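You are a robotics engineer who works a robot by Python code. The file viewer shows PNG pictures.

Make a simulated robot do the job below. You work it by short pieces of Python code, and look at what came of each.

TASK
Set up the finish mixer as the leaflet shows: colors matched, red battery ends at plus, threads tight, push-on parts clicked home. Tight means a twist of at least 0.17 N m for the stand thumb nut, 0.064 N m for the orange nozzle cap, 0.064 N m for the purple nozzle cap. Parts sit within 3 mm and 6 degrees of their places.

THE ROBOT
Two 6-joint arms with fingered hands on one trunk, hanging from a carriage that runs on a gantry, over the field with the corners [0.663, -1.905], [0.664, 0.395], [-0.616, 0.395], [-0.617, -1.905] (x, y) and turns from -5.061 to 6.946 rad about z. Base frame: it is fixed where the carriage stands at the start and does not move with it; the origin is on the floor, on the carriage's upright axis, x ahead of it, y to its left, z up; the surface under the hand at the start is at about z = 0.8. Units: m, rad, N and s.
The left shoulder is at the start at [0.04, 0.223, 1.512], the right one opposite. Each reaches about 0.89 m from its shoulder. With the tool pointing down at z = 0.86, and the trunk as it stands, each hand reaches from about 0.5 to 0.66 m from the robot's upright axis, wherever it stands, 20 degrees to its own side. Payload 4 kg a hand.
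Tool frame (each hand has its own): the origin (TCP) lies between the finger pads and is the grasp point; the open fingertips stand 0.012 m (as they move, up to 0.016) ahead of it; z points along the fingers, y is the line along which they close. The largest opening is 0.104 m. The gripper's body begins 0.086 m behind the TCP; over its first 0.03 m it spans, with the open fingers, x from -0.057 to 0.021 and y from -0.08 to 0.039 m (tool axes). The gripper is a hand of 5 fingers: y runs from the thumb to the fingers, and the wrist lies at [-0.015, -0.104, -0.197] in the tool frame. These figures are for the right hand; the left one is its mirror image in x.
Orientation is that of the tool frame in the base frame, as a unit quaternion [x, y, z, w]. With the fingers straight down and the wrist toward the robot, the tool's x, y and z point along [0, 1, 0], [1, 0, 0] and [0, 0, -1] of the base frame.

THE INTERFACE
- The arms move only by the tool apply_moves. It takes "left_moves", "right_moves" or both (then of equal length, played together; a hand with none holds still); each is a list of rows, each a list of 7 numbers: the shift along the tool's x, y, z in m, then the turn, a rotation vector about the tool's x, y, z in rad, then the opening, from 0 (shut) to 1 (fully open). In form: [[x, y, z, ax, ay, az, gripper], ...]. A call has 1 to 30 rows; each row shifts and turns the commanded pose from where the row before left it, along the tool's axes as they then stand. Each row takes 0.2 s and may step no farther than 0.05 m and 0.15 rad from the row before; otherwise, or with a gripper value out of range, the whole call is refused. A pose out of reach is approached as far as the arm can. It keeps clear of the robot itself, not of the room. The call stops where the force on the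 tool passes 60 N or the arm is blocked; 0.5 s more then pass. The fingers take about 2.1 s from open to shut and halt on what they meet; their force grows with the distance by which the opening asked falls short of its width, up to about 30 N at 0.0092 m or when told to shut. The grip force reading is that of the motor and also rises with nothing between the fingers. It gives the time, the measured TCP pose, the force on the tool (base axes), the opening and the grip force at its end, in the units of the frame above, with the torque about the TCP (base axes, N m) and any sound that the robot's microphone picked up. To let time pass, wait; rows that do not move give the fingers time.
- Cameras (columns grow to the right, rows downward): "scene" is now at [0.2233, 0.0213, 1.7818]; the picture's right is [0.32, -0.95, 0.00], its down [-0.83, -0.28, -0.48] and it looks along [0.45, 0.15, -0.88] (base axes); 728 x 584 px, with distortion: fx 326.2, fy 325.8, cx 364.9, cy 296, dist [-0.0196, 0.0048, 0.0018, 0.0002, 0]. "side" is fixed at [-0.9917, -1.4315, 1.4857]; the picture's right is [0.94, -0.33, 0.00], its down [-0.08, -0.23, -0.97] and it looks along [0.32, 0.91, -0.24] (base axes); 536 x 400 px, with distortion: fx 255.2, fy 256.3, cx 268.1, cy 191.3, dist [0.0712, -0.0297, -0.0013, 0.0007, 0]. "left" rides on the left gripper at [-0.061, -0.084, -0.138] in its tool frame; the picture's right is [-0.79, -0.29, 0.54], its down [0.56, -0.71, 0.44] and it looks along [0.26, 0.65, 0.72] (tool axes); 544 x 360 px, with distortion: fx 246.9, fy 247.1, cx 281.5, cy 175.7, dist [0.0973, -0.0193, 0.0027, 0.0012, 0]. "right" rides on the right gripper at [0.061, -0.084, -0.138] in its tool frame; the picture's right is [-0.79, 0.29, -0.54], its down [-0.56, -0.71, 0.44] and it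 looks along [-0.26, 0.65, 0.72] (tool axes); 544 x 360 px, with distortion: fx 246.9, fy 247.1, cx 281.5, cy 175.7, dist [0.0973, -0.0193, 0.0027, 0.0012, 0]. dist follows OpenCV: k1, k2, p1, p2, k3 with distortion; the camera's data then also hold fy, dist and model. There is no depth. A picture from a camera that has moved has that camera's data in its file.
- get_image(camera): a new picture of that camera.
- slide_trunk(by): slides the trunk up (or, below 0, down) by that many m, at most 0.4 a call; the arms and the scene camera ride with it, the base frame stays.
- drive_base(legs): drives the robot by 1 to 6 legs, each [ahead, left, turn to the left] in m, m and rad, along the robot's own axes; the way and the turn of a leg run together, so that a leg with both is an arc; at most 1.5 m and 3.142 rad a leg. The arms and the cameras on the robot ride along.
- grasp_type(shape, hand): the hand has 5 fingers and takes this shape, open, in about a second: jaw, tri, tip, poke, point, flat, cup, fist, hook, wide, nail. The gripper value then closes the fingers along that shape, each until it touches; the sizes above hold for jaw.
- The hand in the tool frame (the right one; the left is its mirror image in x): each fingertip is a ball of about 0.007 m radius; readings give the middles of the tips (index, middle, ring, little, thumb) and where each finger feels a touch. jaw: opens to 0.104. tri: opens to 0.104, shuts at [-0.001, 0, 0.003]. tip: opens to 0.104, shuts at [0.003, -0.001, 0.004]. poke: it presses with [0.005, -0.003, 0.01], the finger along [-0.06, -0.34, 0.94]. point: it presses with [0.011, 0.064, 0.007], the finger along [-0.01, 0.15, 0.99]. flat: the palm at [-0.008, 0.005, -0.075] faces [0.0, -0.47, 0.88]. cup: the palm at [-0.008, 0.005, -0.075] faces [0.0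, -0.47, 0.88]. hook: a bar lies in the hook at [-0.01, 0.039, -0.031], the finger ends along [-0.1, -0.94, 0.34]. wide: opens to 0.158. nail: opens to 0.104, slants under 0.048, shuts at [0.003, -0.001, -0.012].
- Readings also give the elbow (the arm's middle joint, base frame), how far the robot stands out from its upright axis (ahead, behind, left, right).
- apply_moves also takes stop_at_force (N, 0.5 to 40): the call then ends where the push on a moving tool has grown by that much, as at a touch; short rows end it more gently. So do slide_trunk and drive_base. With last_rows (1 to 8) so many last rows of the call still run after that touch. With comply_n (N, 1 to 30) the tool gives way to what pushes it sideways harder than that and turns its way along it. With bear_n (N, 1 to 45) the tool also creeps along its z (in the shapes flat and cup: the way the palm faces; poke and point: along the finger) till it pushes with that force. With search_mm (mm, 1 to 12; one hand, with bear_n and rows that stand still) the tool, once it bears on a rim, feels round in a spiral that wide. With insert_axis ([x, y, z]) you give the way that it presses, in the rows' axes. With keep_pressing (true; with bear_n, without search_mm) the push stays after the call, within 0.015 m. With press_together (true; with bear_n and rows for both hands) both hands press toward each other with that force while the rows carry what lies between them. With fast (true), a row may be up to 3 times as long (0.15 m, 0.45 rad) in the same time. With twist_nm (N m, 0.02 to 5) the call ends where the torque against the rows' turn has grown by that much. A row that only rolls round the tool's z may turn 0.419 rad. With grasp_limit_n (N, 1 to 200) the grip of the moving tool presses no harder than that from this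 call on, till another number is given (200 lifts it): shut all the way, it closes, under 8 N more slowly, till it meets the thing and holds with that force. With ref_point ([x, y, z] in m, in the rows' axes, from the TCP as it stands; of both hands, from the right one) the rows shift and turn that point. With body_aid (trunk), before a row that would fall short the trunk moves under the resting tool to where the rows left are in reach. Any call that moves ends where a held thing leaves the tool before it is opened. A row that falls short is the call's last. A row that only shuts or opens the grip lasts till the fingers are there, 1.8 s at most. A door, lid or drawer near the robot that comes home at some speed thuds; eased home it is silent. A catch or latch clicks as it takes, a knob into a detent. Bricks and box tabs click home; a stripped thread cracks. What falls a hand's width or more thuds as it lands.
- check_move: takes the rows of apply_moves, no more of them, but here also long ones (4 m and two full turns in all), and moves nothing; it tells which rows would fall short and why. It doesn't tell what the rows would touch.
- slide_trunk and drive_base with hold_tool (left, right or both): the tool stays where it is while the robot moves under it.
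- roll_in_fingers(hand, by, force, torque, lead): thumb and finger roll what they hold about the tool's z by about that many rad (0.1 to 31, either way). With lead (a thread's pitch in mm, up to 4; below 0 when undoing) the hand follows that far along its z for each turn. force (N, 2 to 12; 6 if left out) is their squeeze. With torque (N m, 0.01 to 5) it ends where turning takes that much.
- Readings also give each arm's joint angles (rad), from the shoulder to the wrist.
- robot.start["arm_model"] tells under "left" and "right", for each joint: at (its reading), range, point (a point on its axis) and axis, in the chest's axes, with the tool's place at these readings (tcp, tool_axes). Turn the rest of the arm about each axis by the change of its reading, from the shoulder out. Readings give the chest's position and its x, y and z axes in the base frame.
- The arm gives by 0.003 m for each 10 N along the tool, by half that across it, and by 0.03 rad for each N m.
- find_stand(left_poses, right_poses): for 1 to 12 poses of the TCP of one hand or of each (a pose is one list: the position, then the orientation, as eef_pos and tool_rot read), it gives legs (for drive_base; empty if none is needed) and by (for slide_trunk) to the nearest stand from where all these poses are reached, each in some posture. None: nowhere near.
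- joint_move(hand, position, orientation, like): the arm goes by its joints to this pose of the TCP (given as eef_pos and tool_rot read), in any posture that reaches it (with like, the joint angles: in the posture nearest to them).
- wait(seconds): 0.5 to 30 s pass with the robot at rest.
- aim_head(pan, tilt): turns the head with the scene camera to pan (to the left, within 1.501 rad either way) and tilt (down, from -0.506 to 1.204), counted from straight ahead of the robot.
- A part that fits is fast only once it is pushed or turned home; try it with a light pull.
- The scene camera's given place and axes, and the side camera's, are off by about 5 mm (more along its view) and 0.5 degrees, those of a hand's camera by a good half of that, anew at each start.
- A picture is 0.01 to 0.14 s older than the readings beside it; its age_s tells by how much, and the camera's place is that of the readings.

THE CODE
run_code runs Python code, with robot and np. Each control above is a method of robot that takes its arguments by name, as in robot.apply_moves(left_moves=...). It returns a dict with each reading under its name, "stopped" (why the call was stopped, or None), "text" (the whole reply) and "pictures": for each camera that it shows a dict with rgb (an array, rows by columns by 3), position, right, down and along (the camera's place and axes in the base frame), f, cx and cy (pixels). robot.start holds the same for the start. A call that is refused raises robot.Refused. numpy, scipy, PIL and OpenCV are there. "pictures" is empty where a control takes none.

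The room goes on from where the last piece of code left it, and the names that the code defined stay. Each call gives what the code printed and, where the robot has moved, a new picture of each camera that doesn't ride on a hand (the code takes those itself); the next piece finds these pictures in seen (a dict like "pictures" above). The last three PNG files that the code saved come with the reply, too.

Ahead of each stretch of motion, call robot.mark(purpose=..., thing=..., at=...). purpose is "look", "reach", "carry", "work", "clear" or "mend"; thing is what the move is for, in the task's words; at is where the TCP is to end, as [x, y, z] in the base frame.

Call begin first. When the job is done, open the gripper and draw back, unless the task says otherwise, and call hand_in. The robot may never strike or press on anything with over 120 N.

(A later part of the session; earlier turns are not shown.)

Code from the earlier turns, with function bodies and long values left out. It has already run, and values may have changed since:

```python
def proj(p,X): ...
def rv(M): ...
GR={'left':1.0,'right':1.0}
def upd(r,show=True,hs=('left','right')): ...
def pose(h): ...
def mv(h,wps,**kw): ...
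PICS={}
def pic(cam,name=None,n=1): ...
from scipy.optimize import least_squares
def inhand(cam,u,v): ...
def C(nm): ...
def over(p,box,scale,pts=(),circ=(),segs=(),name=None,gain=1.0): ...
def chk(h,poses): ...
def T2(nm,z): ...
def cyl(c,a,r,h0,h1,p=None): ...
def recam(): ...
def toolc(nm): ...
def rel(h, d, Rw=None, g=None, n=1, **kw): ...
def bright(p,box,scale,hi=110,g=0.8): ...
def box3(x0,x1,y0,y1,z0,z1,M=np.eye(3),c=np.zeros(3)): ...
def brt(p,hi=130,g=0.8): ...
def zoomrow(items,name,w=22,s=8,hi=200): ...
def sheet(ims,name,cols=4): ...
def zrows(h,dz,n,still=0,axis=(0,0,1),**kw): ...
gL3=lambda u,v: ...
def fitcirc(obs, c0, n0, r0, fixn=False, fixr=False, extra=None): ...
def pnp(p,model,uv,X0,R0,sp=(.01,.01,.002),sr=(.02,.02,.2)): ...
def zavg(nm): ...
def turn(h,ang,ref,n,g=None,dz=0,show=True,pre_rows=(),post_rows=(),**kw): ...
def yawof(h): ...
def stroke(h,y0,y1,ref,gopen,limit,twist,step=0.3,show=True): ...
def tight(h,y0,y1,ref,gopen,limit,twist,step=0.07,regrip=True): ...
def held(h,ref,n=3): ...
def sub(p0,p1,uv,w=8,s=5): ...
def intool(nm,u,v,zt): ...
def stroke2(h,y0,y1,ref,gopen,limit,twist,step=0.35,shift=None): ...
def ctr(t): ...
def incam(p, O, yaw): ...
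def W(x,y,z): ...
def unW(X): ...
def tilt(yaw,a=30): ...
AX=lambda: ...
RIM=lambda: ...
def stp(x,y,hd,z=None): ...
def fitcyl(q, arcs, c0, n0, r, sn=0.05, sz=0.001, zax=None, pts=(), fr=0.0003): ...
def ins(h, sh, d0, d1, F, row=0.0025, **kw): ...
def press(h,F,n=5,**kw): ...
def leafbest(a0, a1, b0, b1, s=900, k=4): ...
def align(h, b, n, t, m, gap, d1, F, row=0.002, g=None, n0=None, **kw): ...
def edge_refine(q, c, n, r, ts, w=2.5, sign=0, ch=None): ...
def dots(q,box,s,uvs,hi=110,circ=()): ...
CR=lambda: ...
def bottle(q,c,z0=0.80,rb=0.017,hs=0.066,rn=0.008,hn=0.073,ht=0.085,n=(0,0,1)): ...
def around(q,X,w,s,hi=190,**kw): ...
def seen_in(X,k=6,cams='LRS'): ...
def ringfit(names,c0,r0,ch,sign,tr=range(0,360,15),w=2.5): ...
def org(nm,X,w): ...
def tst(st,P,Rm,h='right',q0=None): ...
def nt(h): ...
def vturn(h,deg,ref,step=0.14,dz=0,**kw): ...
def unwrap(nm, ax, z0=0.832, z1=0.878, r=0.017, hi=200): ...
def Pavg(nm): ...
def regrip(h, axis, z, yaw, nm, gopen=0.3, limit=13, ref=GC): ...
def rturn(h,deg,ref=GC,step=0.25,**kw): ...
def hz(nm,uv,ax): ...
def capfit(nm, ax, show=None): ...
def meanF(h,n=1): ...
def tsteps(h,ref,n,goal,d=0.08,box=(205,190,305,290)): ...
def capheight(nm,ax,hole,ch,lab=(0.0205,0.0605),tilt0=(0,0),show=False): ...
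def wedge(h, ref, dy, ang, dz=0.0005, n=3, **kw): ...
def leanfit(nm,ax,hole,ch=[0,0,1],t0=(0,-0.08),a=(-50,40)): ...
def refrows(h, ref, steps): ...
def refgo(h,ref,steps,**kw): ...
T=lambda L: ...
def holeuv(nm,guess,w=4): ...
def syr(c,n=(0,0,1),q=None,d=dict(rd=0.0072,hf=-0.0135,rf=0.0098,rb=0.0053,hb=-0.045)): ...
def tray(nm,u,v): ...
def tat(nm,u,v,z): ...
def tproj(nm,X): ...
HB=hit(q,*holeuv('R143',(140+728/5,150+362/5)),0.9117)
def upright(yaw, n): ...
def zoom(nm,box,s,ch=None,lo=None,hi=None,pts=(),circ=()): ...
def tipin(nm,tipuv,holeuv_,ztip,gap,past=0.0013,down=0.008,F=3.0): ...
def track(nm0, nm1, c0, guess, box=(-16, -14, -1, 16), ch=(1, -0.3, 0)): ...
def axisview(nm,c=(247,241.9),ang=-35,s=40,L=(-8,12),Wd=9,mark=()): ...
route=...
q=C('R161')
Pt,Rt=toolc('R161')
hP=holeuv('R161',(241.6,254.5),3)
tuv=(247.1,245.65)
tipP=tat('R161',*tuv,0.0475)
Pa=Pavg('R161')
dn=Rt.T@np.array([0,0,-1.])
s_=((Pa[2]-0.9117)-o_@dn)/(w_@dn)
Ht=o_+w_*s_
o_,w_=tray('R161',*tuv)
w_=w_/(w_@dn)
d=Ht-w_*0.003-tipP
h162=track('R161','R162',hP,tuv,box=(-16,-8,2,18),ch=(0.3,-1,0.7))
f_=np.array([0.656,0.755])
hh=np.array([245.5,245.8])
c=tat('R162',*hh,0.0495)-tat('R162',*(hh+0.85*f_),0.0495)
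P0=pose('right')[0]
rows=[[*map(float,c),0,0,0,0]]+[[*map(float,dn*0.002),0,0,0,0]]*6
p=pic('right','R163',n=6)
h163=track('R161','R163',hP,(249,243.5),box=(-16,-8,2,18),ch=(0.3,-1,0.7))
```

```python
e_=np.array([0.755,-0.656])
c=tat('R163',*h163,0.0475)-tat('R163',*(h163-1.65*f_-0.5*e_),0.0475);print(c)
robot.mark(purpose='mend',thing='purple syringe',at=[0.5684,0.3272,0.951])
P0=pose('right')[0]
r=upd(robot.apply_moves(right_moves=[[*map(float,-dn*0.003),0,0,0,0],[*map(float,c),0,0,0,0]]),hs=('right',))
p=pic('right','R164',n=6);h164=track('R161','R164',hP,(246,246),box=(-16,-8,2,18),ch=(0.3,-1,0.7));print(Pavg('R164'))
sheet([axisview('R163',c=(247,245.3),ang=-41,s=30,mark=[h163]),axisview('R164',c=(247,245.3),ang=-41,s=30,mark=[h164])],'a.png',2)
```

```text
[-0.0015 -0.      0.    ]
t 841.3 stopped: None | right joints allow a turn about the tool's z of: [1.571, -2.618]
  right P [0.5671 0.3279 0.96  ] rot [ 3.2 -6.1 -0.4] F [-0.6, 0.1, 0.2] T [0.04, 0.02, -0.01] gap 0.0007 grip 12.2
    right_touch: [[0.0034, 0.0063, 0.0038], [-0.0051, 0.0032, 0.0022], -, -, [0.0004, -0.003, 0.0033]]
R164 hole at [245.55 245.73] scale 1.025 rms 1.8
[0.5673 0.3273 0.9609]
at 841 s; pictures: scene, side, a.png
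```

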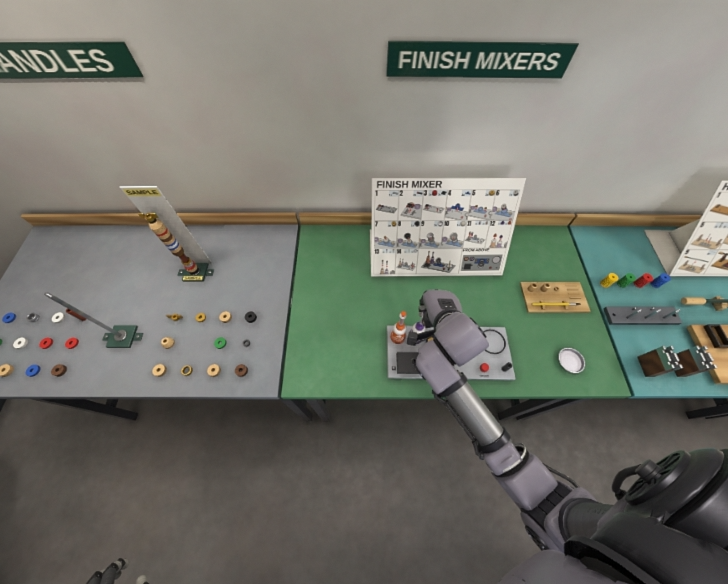

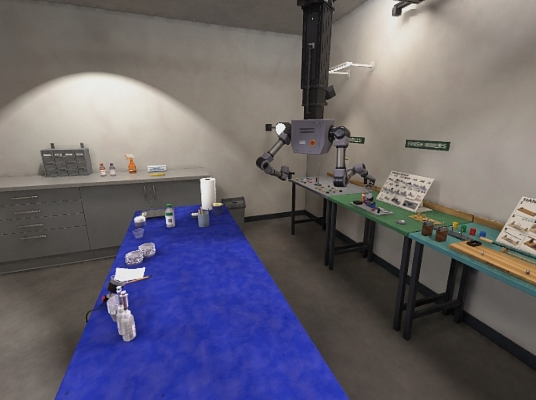

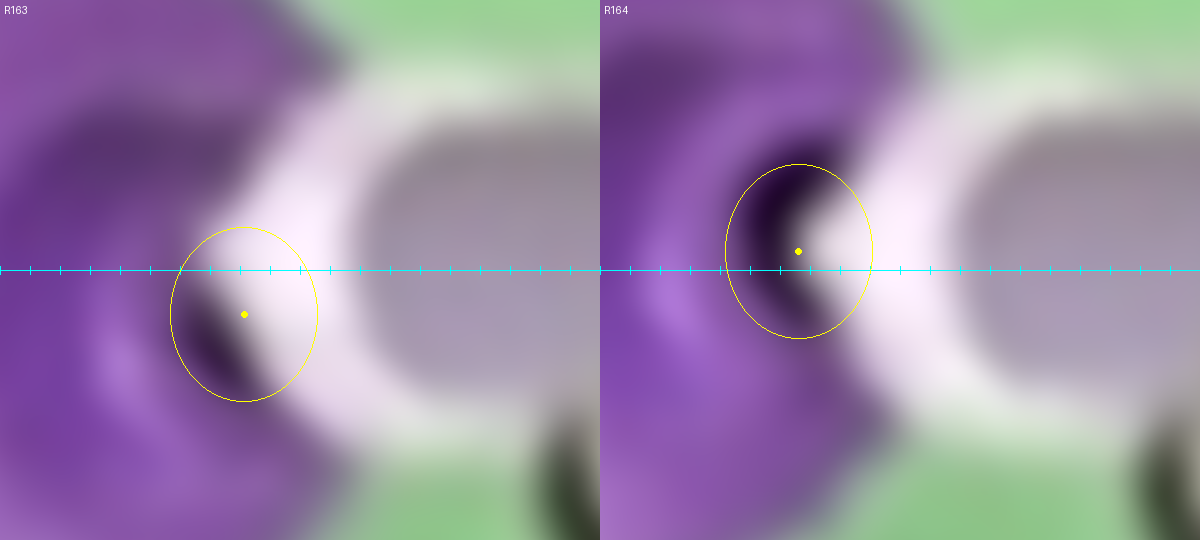

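```python
c=tat('R164',*h164,0.049)-tat('R164',*(h164-0.35*e_),0.049)
robot.mark(purpose='work',thing='purple syringe',at=[0.5675,0.3275,0.951])
P0=pose('right')[0]
rows=[[*map(float,c+dn*0.0015),0,0,0,0]]+[[*map(float,dn*0.002),0,0,0,0]]*5
r=upd(robot.apply_moves(right_moves=rows,stop_at_force=3.0),hs=('right',));print('sank',P0[2]-pose('right')[0][2])
p=pic('right','R165',n=6);h165=track('R161','R165',hP,(249,243),box=(-16,-8,2,18),ch=(0.3,-1,0.7));print(Pavg('R165'))
sheet([axisview('R165',c=(247,245.3),ang=-41,s=30,mark=[h165]),zoom('R165',(222,195,310,270),8)],'a.png',2)
```

```text
t 843.3 stopped: stopped in row 6 (right hand): the force on the tool changed by as much as was asked; the commanded pose now lies on the row's line, as far along as the tool got | right joints allow a turn about the tool's z of: [1.571, -2.618] | heard: snap | stopped in row 6 (right hand): the force on the tool changed by as much as was asked; the commanded pose now lies on the row's line, as far along as the tool got
  right P [0.5689 0.3272 0.9519] rot [ 3.2 -6.1 -0.4] F [0.5, 0.5, 1.6] T [0.02, 0.02, -0.03] gap 0.0007 grip 13.9
    right_touch: [[0.0034, 0.006, 0.0035], [-0.0052, 0.0024, 0.0023], -, -, [-0.0001, -0.002, 0.0018]]
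sank 0.008099999999999996
R165 hole at [250.25 243.38] scale 1.068 rms 3.2
[0.5695 0.3275 0.9514]
at 843 s; pictures: scene, side, a.png
```

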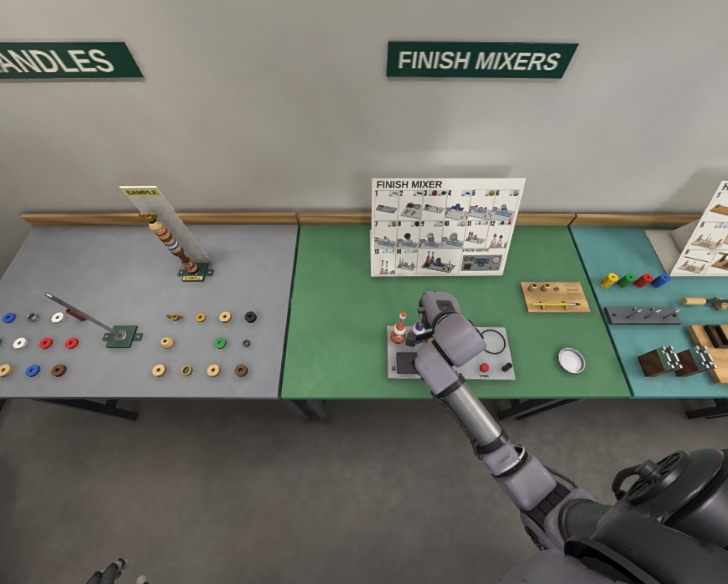

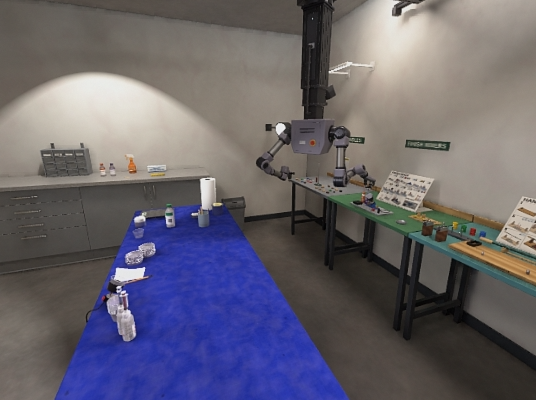

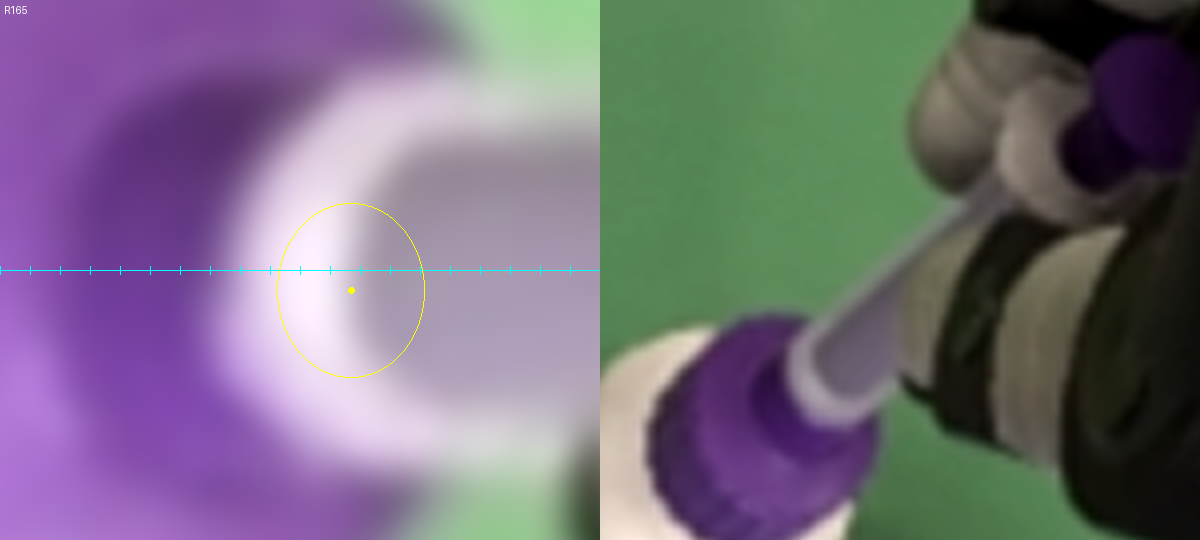

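```python
r=upd(robot.apply_moves(right_moves=[[*map(float,-dn*0.0028),0,0,0,0]]*2),hs=('right',))
p=pic('right','R166',n=4);h166=track('R161','R166',hP,(250,243.4),box=(-16,-8,2,18),ch=(0.3,-1,0.7));print(Pavg('R165'),Pavg('R166'))
sheet([zoom('R165',(165,195,310,315),6),zoom('R166',(165,195,310,315),6)],'a.png',2)
```

```text
t 844.0 stopped: None | right joints allow a turn about the tool's z of: [1.571, -2.618]
  right P [0.5684 0.3287 0.9549] rot [ 3.2 -6.1 -0.4] F [0.7, -0.7, -0.6] T [-0.03, 0.02, -0.01] gap 0.0008 grip 13.8
    right_touch: [[0.0041, 0.0058, 0.0046], [-0.0052, 0.0023, 0.0026], -, -, [-0.0001, -0.0035, 0.002]]
R166 hole at [249.58 243.5 ] scale 1.069 rms 3.0
[0.5695 0.3275 0.9514] [0.5684 0.328  0.9555]
at 844 s; pictures: scene, side, a.png
```

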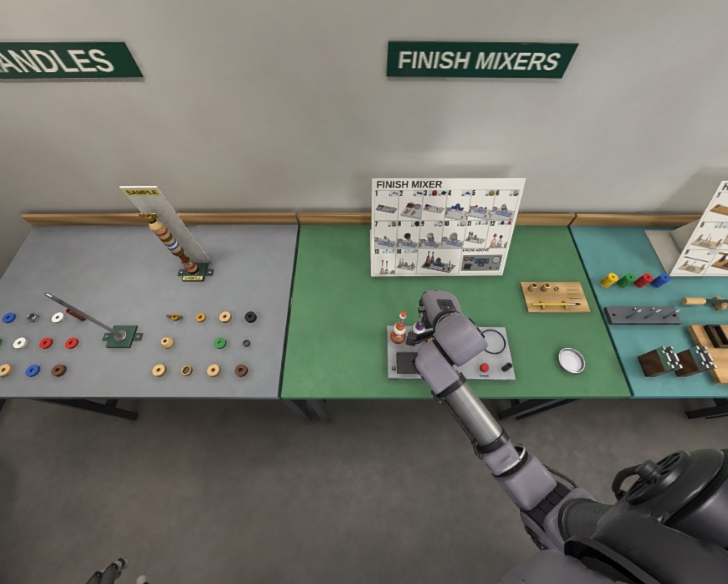

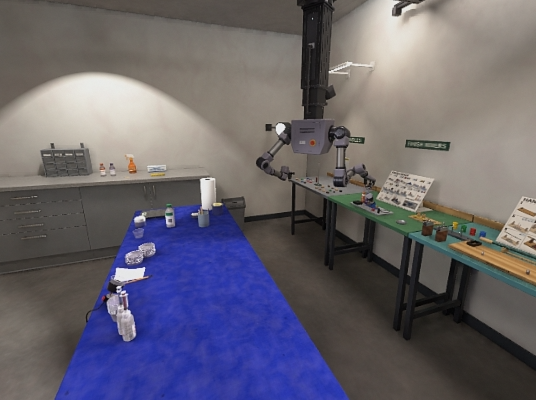

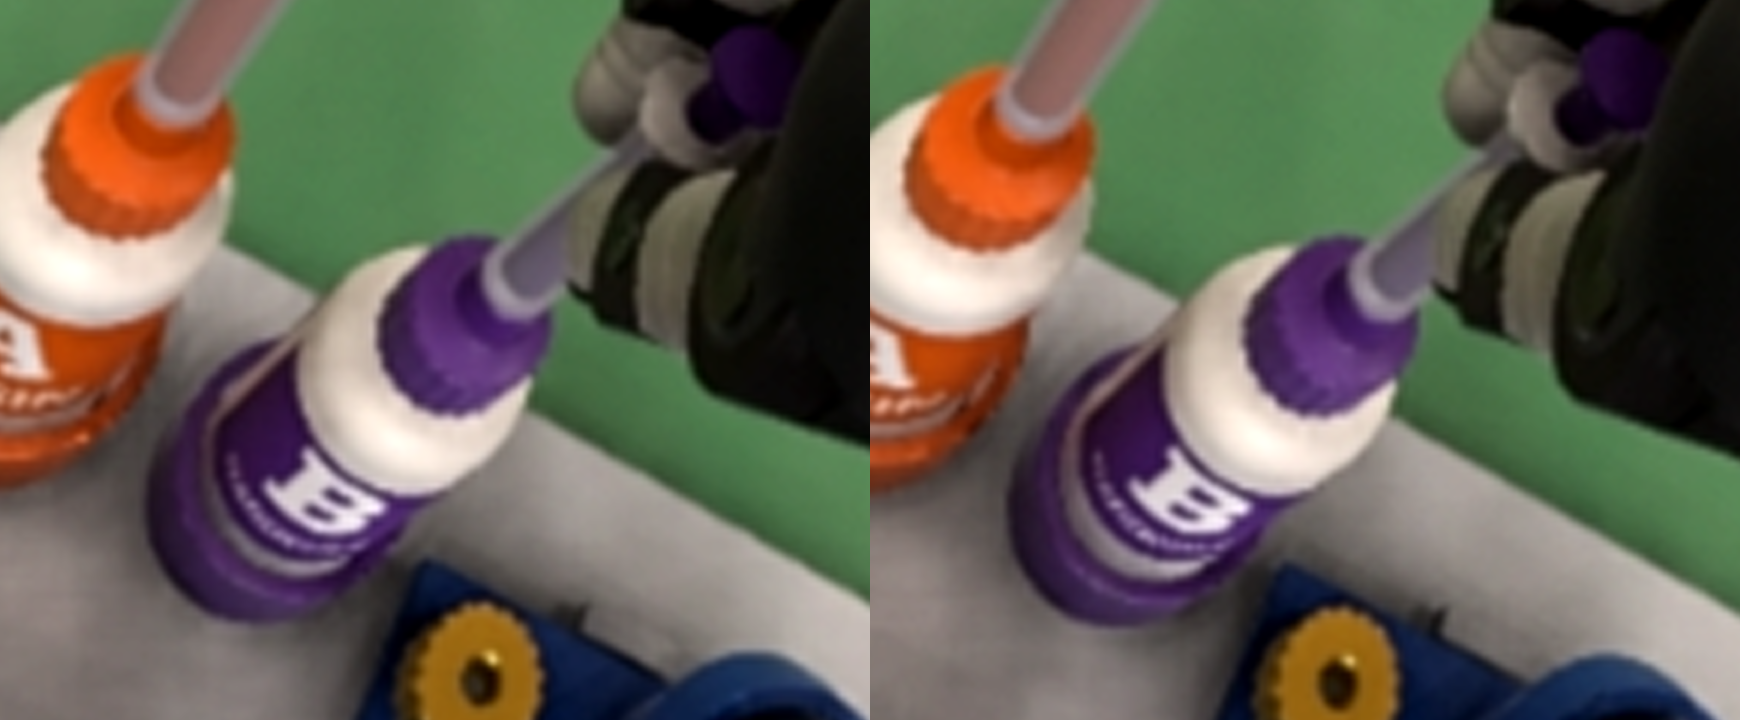

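```python
robot.mark(purpose='clear',thing='purple syringe',at=[0.5685,0.328,1.0])
r=upd(robot.apply_moves(right_moves=[[*map(float,dn*0.0024),0,0,0,0]]*2+[[0,0,0,0,0,0,0.34]]),hs=('right',));GR['right']=0.34
p=pic('right','R167',n=3);zoom('R167',(130,140,330,320),5).save('a.png')
DI=np.array([0.505,-0.10,0.81]);PO=np.array([0.483,0.089,0.85]);BR=np.array([0.68,-0.10,0.82])
def near(X,dmax=0.4,k=10,m=30):
    out=[]
    for nm in PICS:
        q=C(nm);d=X-np.array(q['position']);z=d@np.array(q['along'])
        if z>0.03 and z/np.linalg.norm(d)>0.6:
            u,v=proj(q,X);H,Wd=q['rgb'].shape[:2]
            if m<u<Wd-m and m<v<H-m and np.linalg.norm(d)<dmax and not inhand(q['cam'],u,v): out.append((round(float(np.linalg.norm(d)),3),nm,int(u),int(v),np.round(d/np.linalg.norm(d),2).tolist()))
    return sorted(out)[:k]
for X in(DI,PO,BR): print(near(X))
```

```text
t 846.2 stopped: None | right joints allow a turn about the tool's z of: [1.571, -2.618]
  right P [0.5697 0.3284 0.9519] rot [ 3.2 -6.1 -0.4] F [-0.2, -0.6, 0.5] T [-0.01, -0.01, -0.02] gap 0.0356 grip 0.1
[]
[(0.325, 'R38', 267, 41, [-0.58, -0.69, -0.44])]
[(0.143, 'L8', 487, 184, [0.33, -0.26, -0.91]), (0.151, 'L7', 487, 188, [0.32, -0.25, -0.91]), (0.198, 'R127', 37, 42, [0.73, 0.07, -0.69]), (0.201, 'R12', 95, 129, [0.27, 0.6, -0.75]), (0.202, 'R126', 39, 47, [0.72, 0.06, -0.69]), (0.204, 'L6', 488, 225, [0.23, -0.19, -0.95]), (0.215, 'R4', 256, 105, [0.77, -0.15, -0.63]), (0.218, 'R11', 95, 144, [0.24, 0.58, -0.78]), (0.229, 'R125', 49, 87, [0.65, 0.05, -0.76]), (0.249, 'R3', 234, 138, [0.67, -0.13, -0.73])]
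at 846 s; pictures: scene, side, a.png
```

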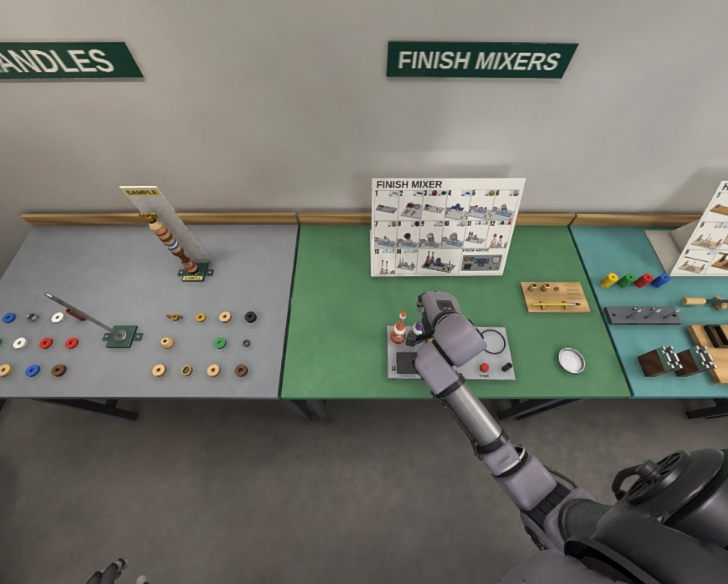

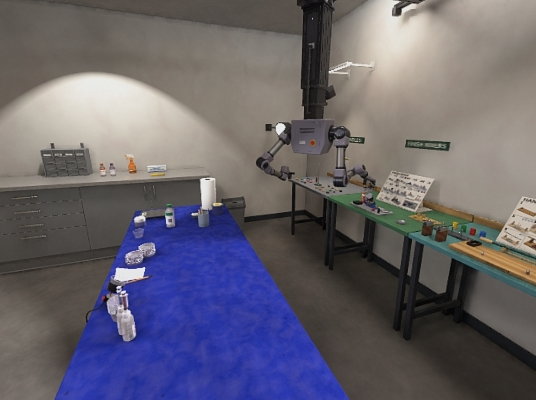

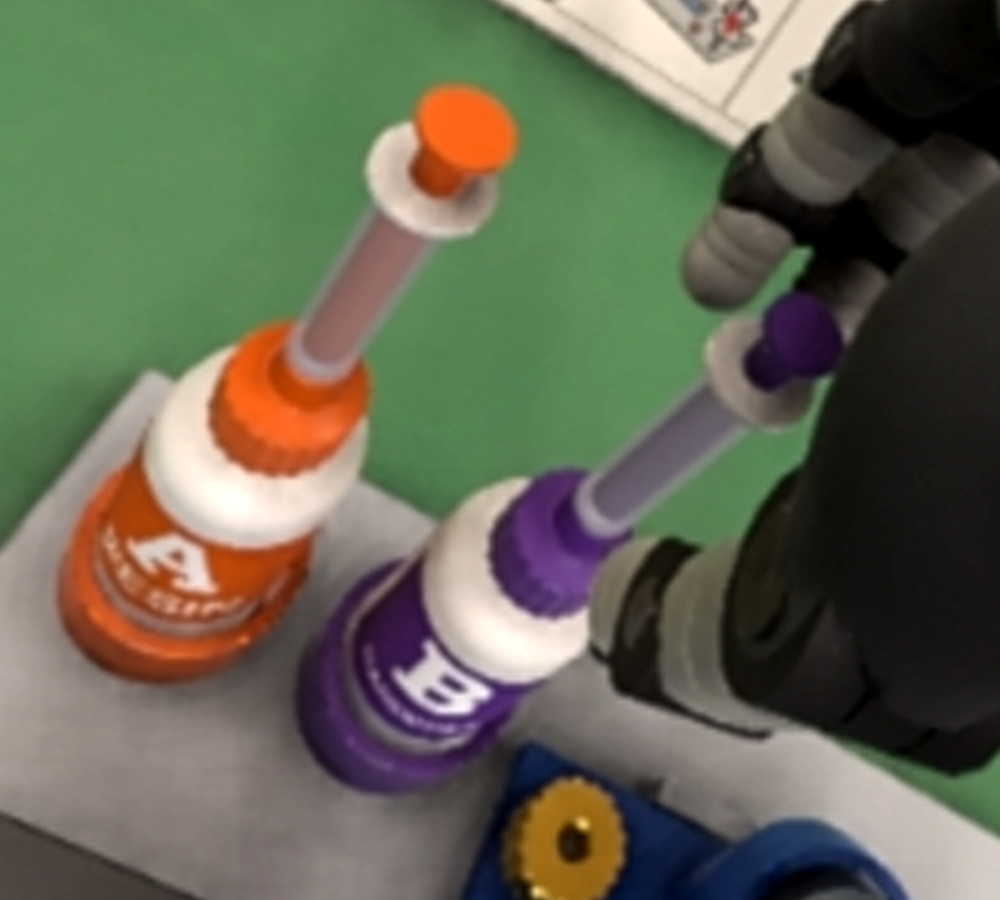

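```python
for X in(DI,PO,np.array([0.562,0.109,0.815])): print(near(X,0.9,12,8))
s=pic('scene','S35',n=6)
sheet([zoom('S35',(550,340,595,385),14),zoom('S34',(470,320,525,385),10),zoom('S33',(520,275,595,320),9)],'a.png',3)
```

```text
[(0.608, 'R118', 348, 65, [-0.21, -0.9, -0.39]), (0.893, 'S5', 396, 411, [0.18, 0.03, -0.98])]
[(0.106, 'R95', 134, 351, [-0.04, -0.13, -0.99]), (0.143, 'R94', 118, 348, [-0.03, -0.09, -1.0]), (0.325, 'R38', 267, 41, [-0.58, -0.69, -0.44]), (0.869, 'S1', 444, 417, [0.2, -0.17, -0.96]), (0.869, 'S2', 444, 417, [0.2, -0.17, -0.96]), (0.877, 'S23', 296, 383, [0.23, 0.19, -0.95]), (0.877, 'S24', 296, 383, [0.23, 0.19, -0.95]), (0.877, 'S5', 338, 363, [0.16, 0.25, -0.96]), (0.88, 'S10', 477, 456, [0.3, -0.05, -0.95]), (0.88, 'S9', 477, 456, [0.3, -0.05, -0.95]), (0.896, 'S6', 484, 418, [0.32, -0.15, -0.94])]
[(0.158, 'R95', 115, 167, [0.47, 0.04, -0.88]), (0.193, 'R94', 108, 194, [0.39, 0.04, -0.92]), (0.248, 'R17', 227, 231, [0.41, -0.19, -0.89]), (0.291, 'R38', 195, 67, [-0.38, -0.7, -0.61]), (0.298, 'L9', 488, 208, [0.67, -0.23, -0.7]), (0.322, 'L10', 481, 217, [0.67, -0.21, -0.72]), (0.407, 'L0', 510, 175, [0.3, -0.33, -0.9]), (0.414, 'R118', 305, 102, [-0.17, -0.81, -0.56])]
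at 846 s; pictures: a.png
```

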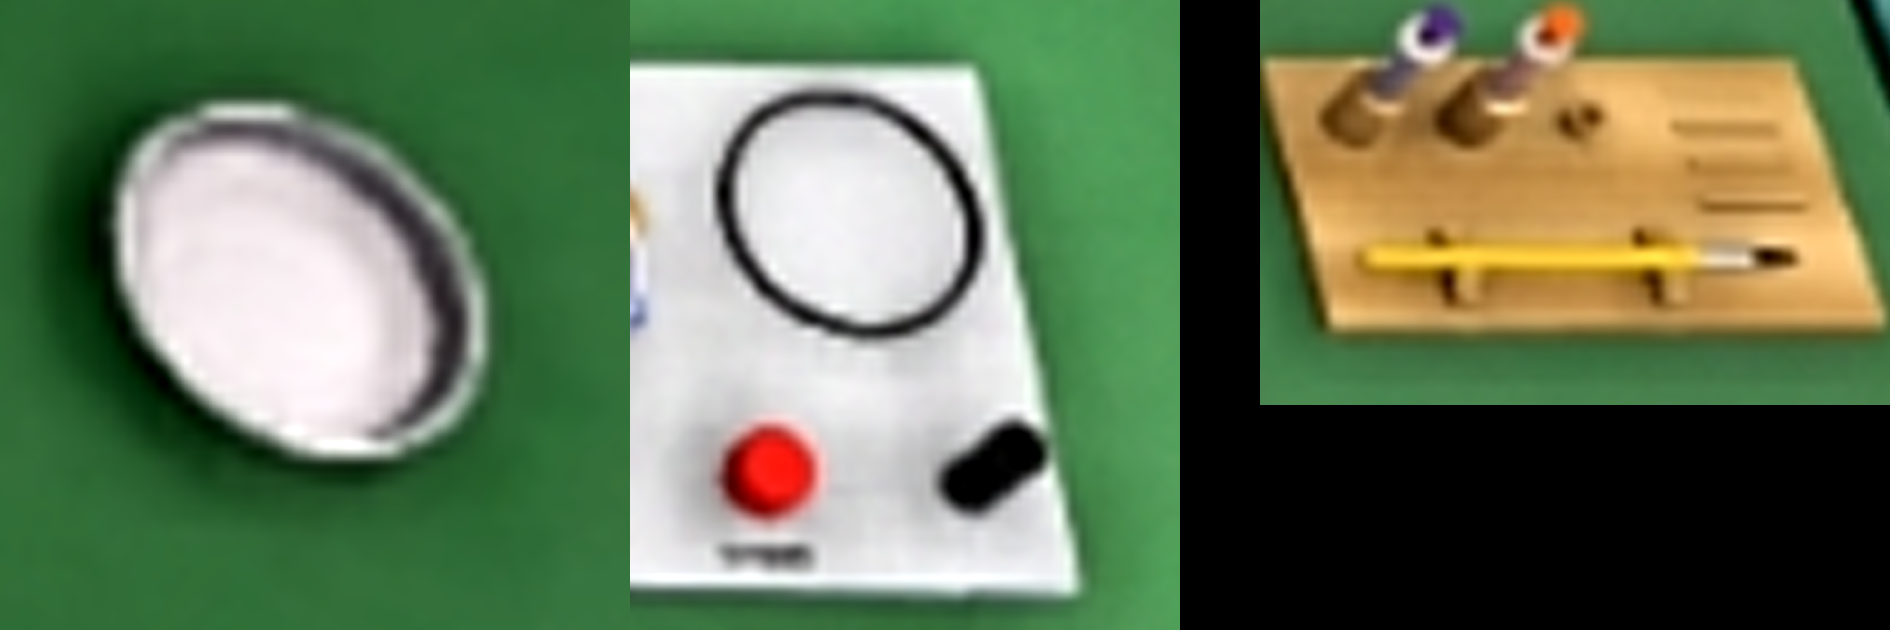

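```python
RG=np.array([0.562,0.109,0.8145])
ims=[]
for k in('R94','R95'):
    q=C(k);ims.append(over(brt(q,170,1),(0,90,280,360),3.2,circ=[(RG,0.037,[0,0,1]),(PO,0.008,[0,0,1]),(PO*[1,1,0]+[0,0,0.8145],0.008,[0,0,1])]))
sheet(ims,'a.png',2)
ims=[]
for k in('R125','R126','R127'):
    q=C(k);ims.append(over(brt(q,200,1),(0,270,200,360),4.5,circ=[(DI,0.035,[0,0,1])]))
ims.append(over(brt(C('R118'),200,1),(320,40,380,90),8,circ=[(DI,0.035,[0,0,1])]))
sheet(ims,'b.png',2)
```

```text
at 846 s; pictures: a.png, b.png
```

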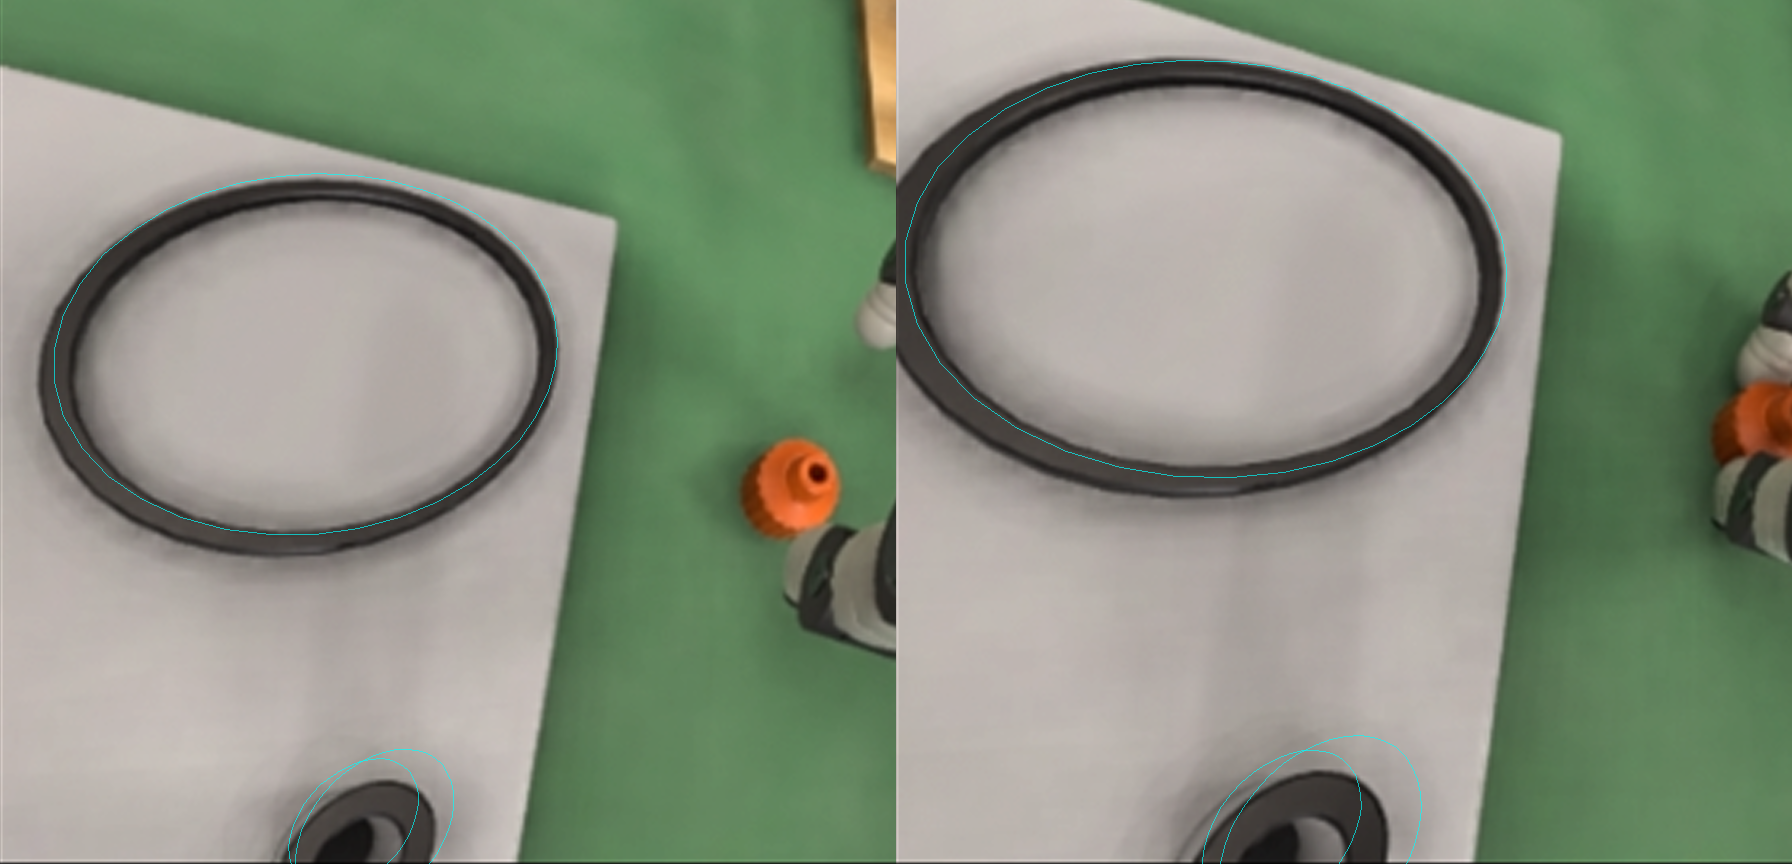

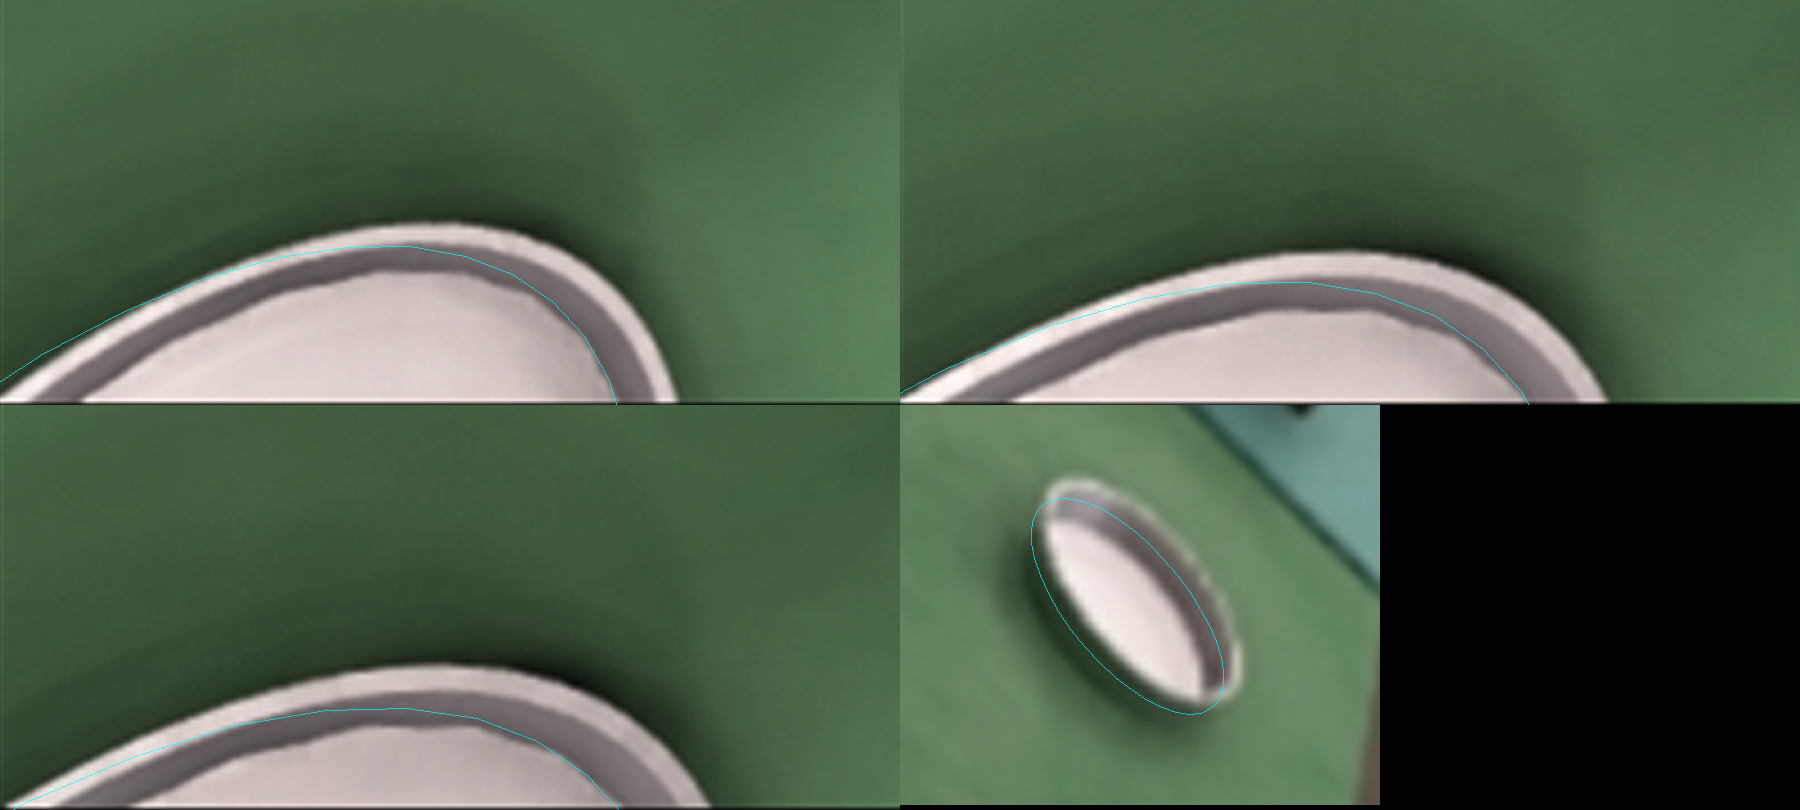

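```python
def fitmulti(obs,c0,r0,fixz=None,w=None):
    t=np.linspace(0,2*np.pi,721)[:,None];Qs=[(C(k),np.array(uv,float),wt) for k,uv,wt in obs]
    def f(x):
        c=np.array([x[0],x[1],x[2] if fixz is None else fixz]);res=[]
        for q,uv,wt in Qs:
            Q=proj(q,c+x[3]*np.c_[np.cos(t),np.sin(t),0*t])
            for p in uv:
                i=np.argmin(((Q[:-1]-p)**2).sum(1));tg=Q[(i+1)%720]-Q[(i-1)%720];tg/=np.linalg.norm(tg);d=p-Q[i];res.append((d[0]*tg[1]-d[1]*tg[0])*wt)
        return np.r_[res,(x[2]-c0[2])*1e-3]
    o=least_squares(f,[*c0,r0],x_scale=0.001);print('c',o.x[:3].round(4),'r %.4f'%o.x[3],'rms %.2f'%np.sqrt(np.mean(o.fun**2)));return o.x
Z=lambda L,b,s:[(b[0]+u/s,b[1]+v/s) for u,v in L]
obs=[('R125',Z([(10,392),(120,320),(250,258),(420,222),(560,245),(640,310),(678,400)],(0,270),4.5),0.5),('R126',Z([(0,400),(120,335),(280,270),(440,250),(580,280),(660,335),(708,400)],(0,270),4.5),0.5),('R127',Z([(10,400),(130,330),(290,275),(440,258),(580,285),(660,335),(710,400)],(0,270),4.5),0.5),
('R118',Z([(145,90),(175,72),(250,110),(320,190),(343,250),(320,298),(230,260),(165,180)],(320,40),8),1),('S35',Z([(113,220),(150,125),(250,100),(350,125),(440,205),(490,320),(450,430),(350,463),(230,420),(150,330)],(550,340),14),1)]
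xd=fitmulti(obs,[0.507,-0.105,0.815],0.035)
ro=[('R94',Z([(38,380),(90,265),(200,198),(320,178),(450,208),(535,280),(557,350),(520,450),(400,535),(290,557),(150,525),(65,455)],(0,90),3.2),1),('R95',Z([(100,100),(290,58),(450,85),(570,170),(607,275),(560,385),(420,478),(290,497),(130,465),(20,395)],(0,90),3.2),1)]
xr=fitmulti(ro,[0.561,0.11,0.818],0.037)
ri=[('R94',Z([(76,380),(115,280),(210,218),(320,200),(440,225),(515,285),(538,350),(505,440),(400,512),(290,531),(165,503),(95,445)],(0,90),3.2),1)]
fitmulti(ri,[0.561,0.11,0.8155],0.035,fixz=0.8155)
po=[('R94',Z([(297,850),(320,808),(385,780),(425,800),(437,840)],(0,90),3.2),1),('R95',Z([(320,860),(350,805),(425,770),(475,790),(493,835)],(0,90),3.2),1)]
fitmulti(po,[0.479,0.09,0.85],0.008,fixz=0.85)
pi_=[('R94',Z([(315,855),(335,825),(372,812),(400,825),(406,850)],(0,90),3.2),1),('R95',Z([(345,860),(370,828),(415,815),(445,830),(452,855)],(0,90),3.2),1)]
fitmulti(pi_,[0.479,0.09,0.85],0.005,fixz=0.85)
ims=[]
for k in('S34','S23','S1','R38','R17'):
    q=C(k);d=np.linalg.norm(PO-q['position']);w=int(10/d)
    try: ims.append(around(q,PO-[0,0,0.017],w,500/(2*w),hi=200,**dict(zip(('circ','segs'),cyl([0.480,0.091,0.8145],[0,0,1],0.008,0,0.035,q)))))
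    except Exception as e: print(k,e)
sheet(ims,'a.png',3)
```

```text
c [ 0.5047 -0.1041  0.8136] r 0.0362 rms 0.53
c [0.5555 0.1094 0.8246] r 0.0354 rms 1.27
c [0.5588 0.1093 0.8155] r 0.0334 rms 0.33
c [0.481  0.0904 0.85  ] r 0.0072 rms 1.38
c [0.4801 0.0911 0.85  ] r 0.0048 rms 1.32
at 846 s; pictures: a.png
```

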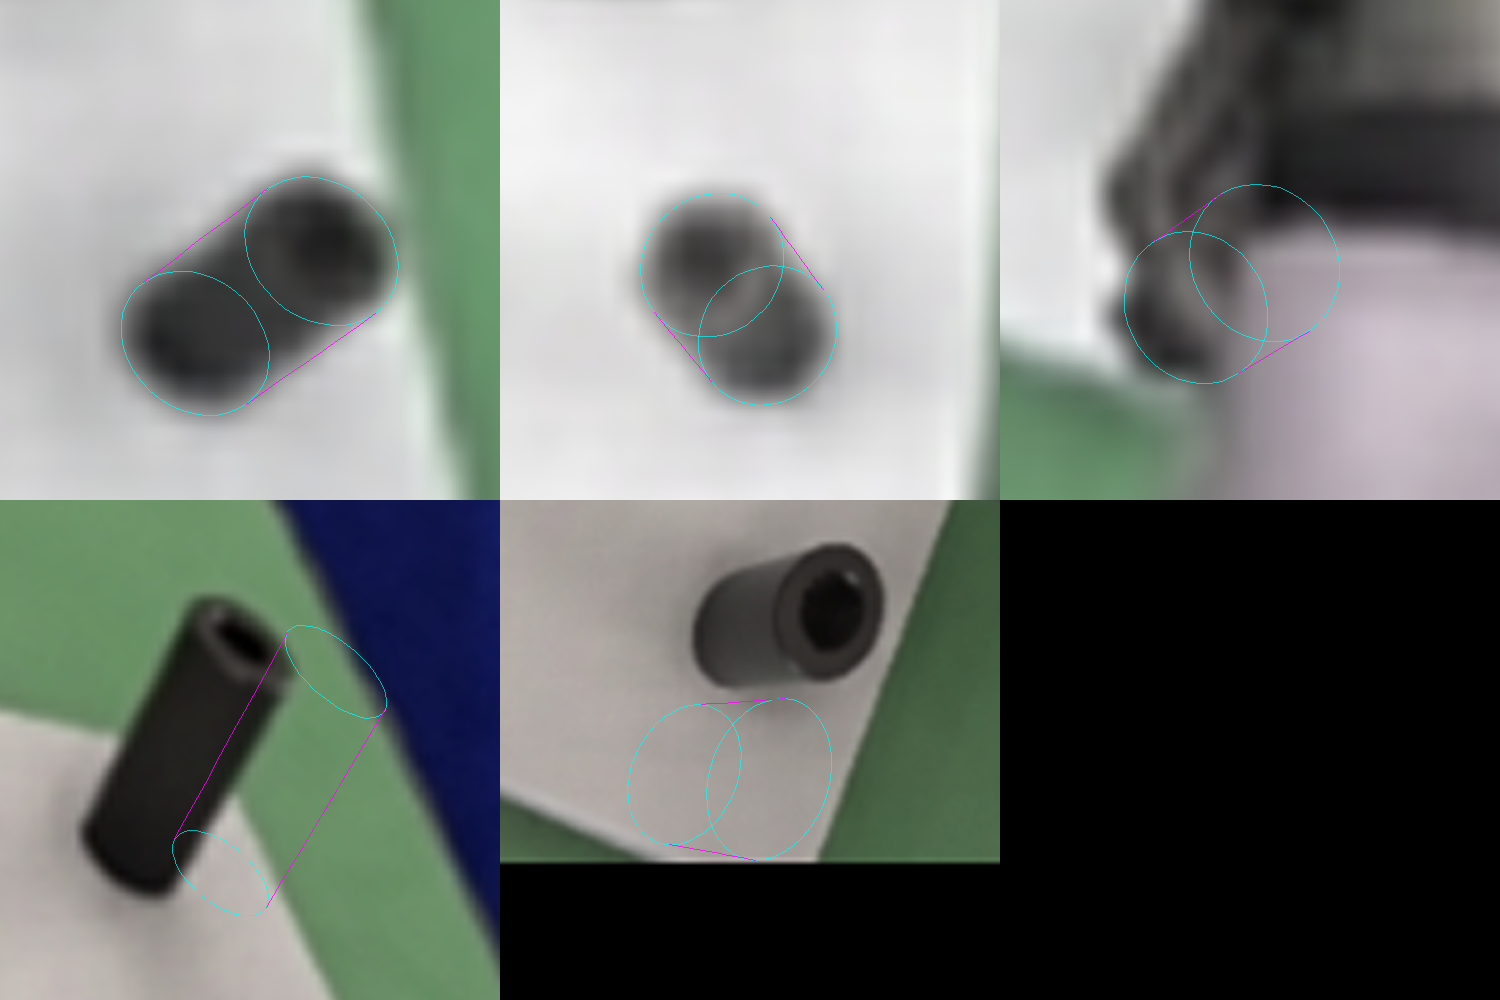

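```python
ims=[over(brt(C(k),210,1),b,s) for k,b,s in(('R144',(130,290,330,360),5),('R157',(180,295,360,360),5),('R125',(0,60,200,140),5),('R11',(0,90,200,230),4))]
sheet(ims,'a.png',2)
```

```text
at 846 s; pictures: a.png
```

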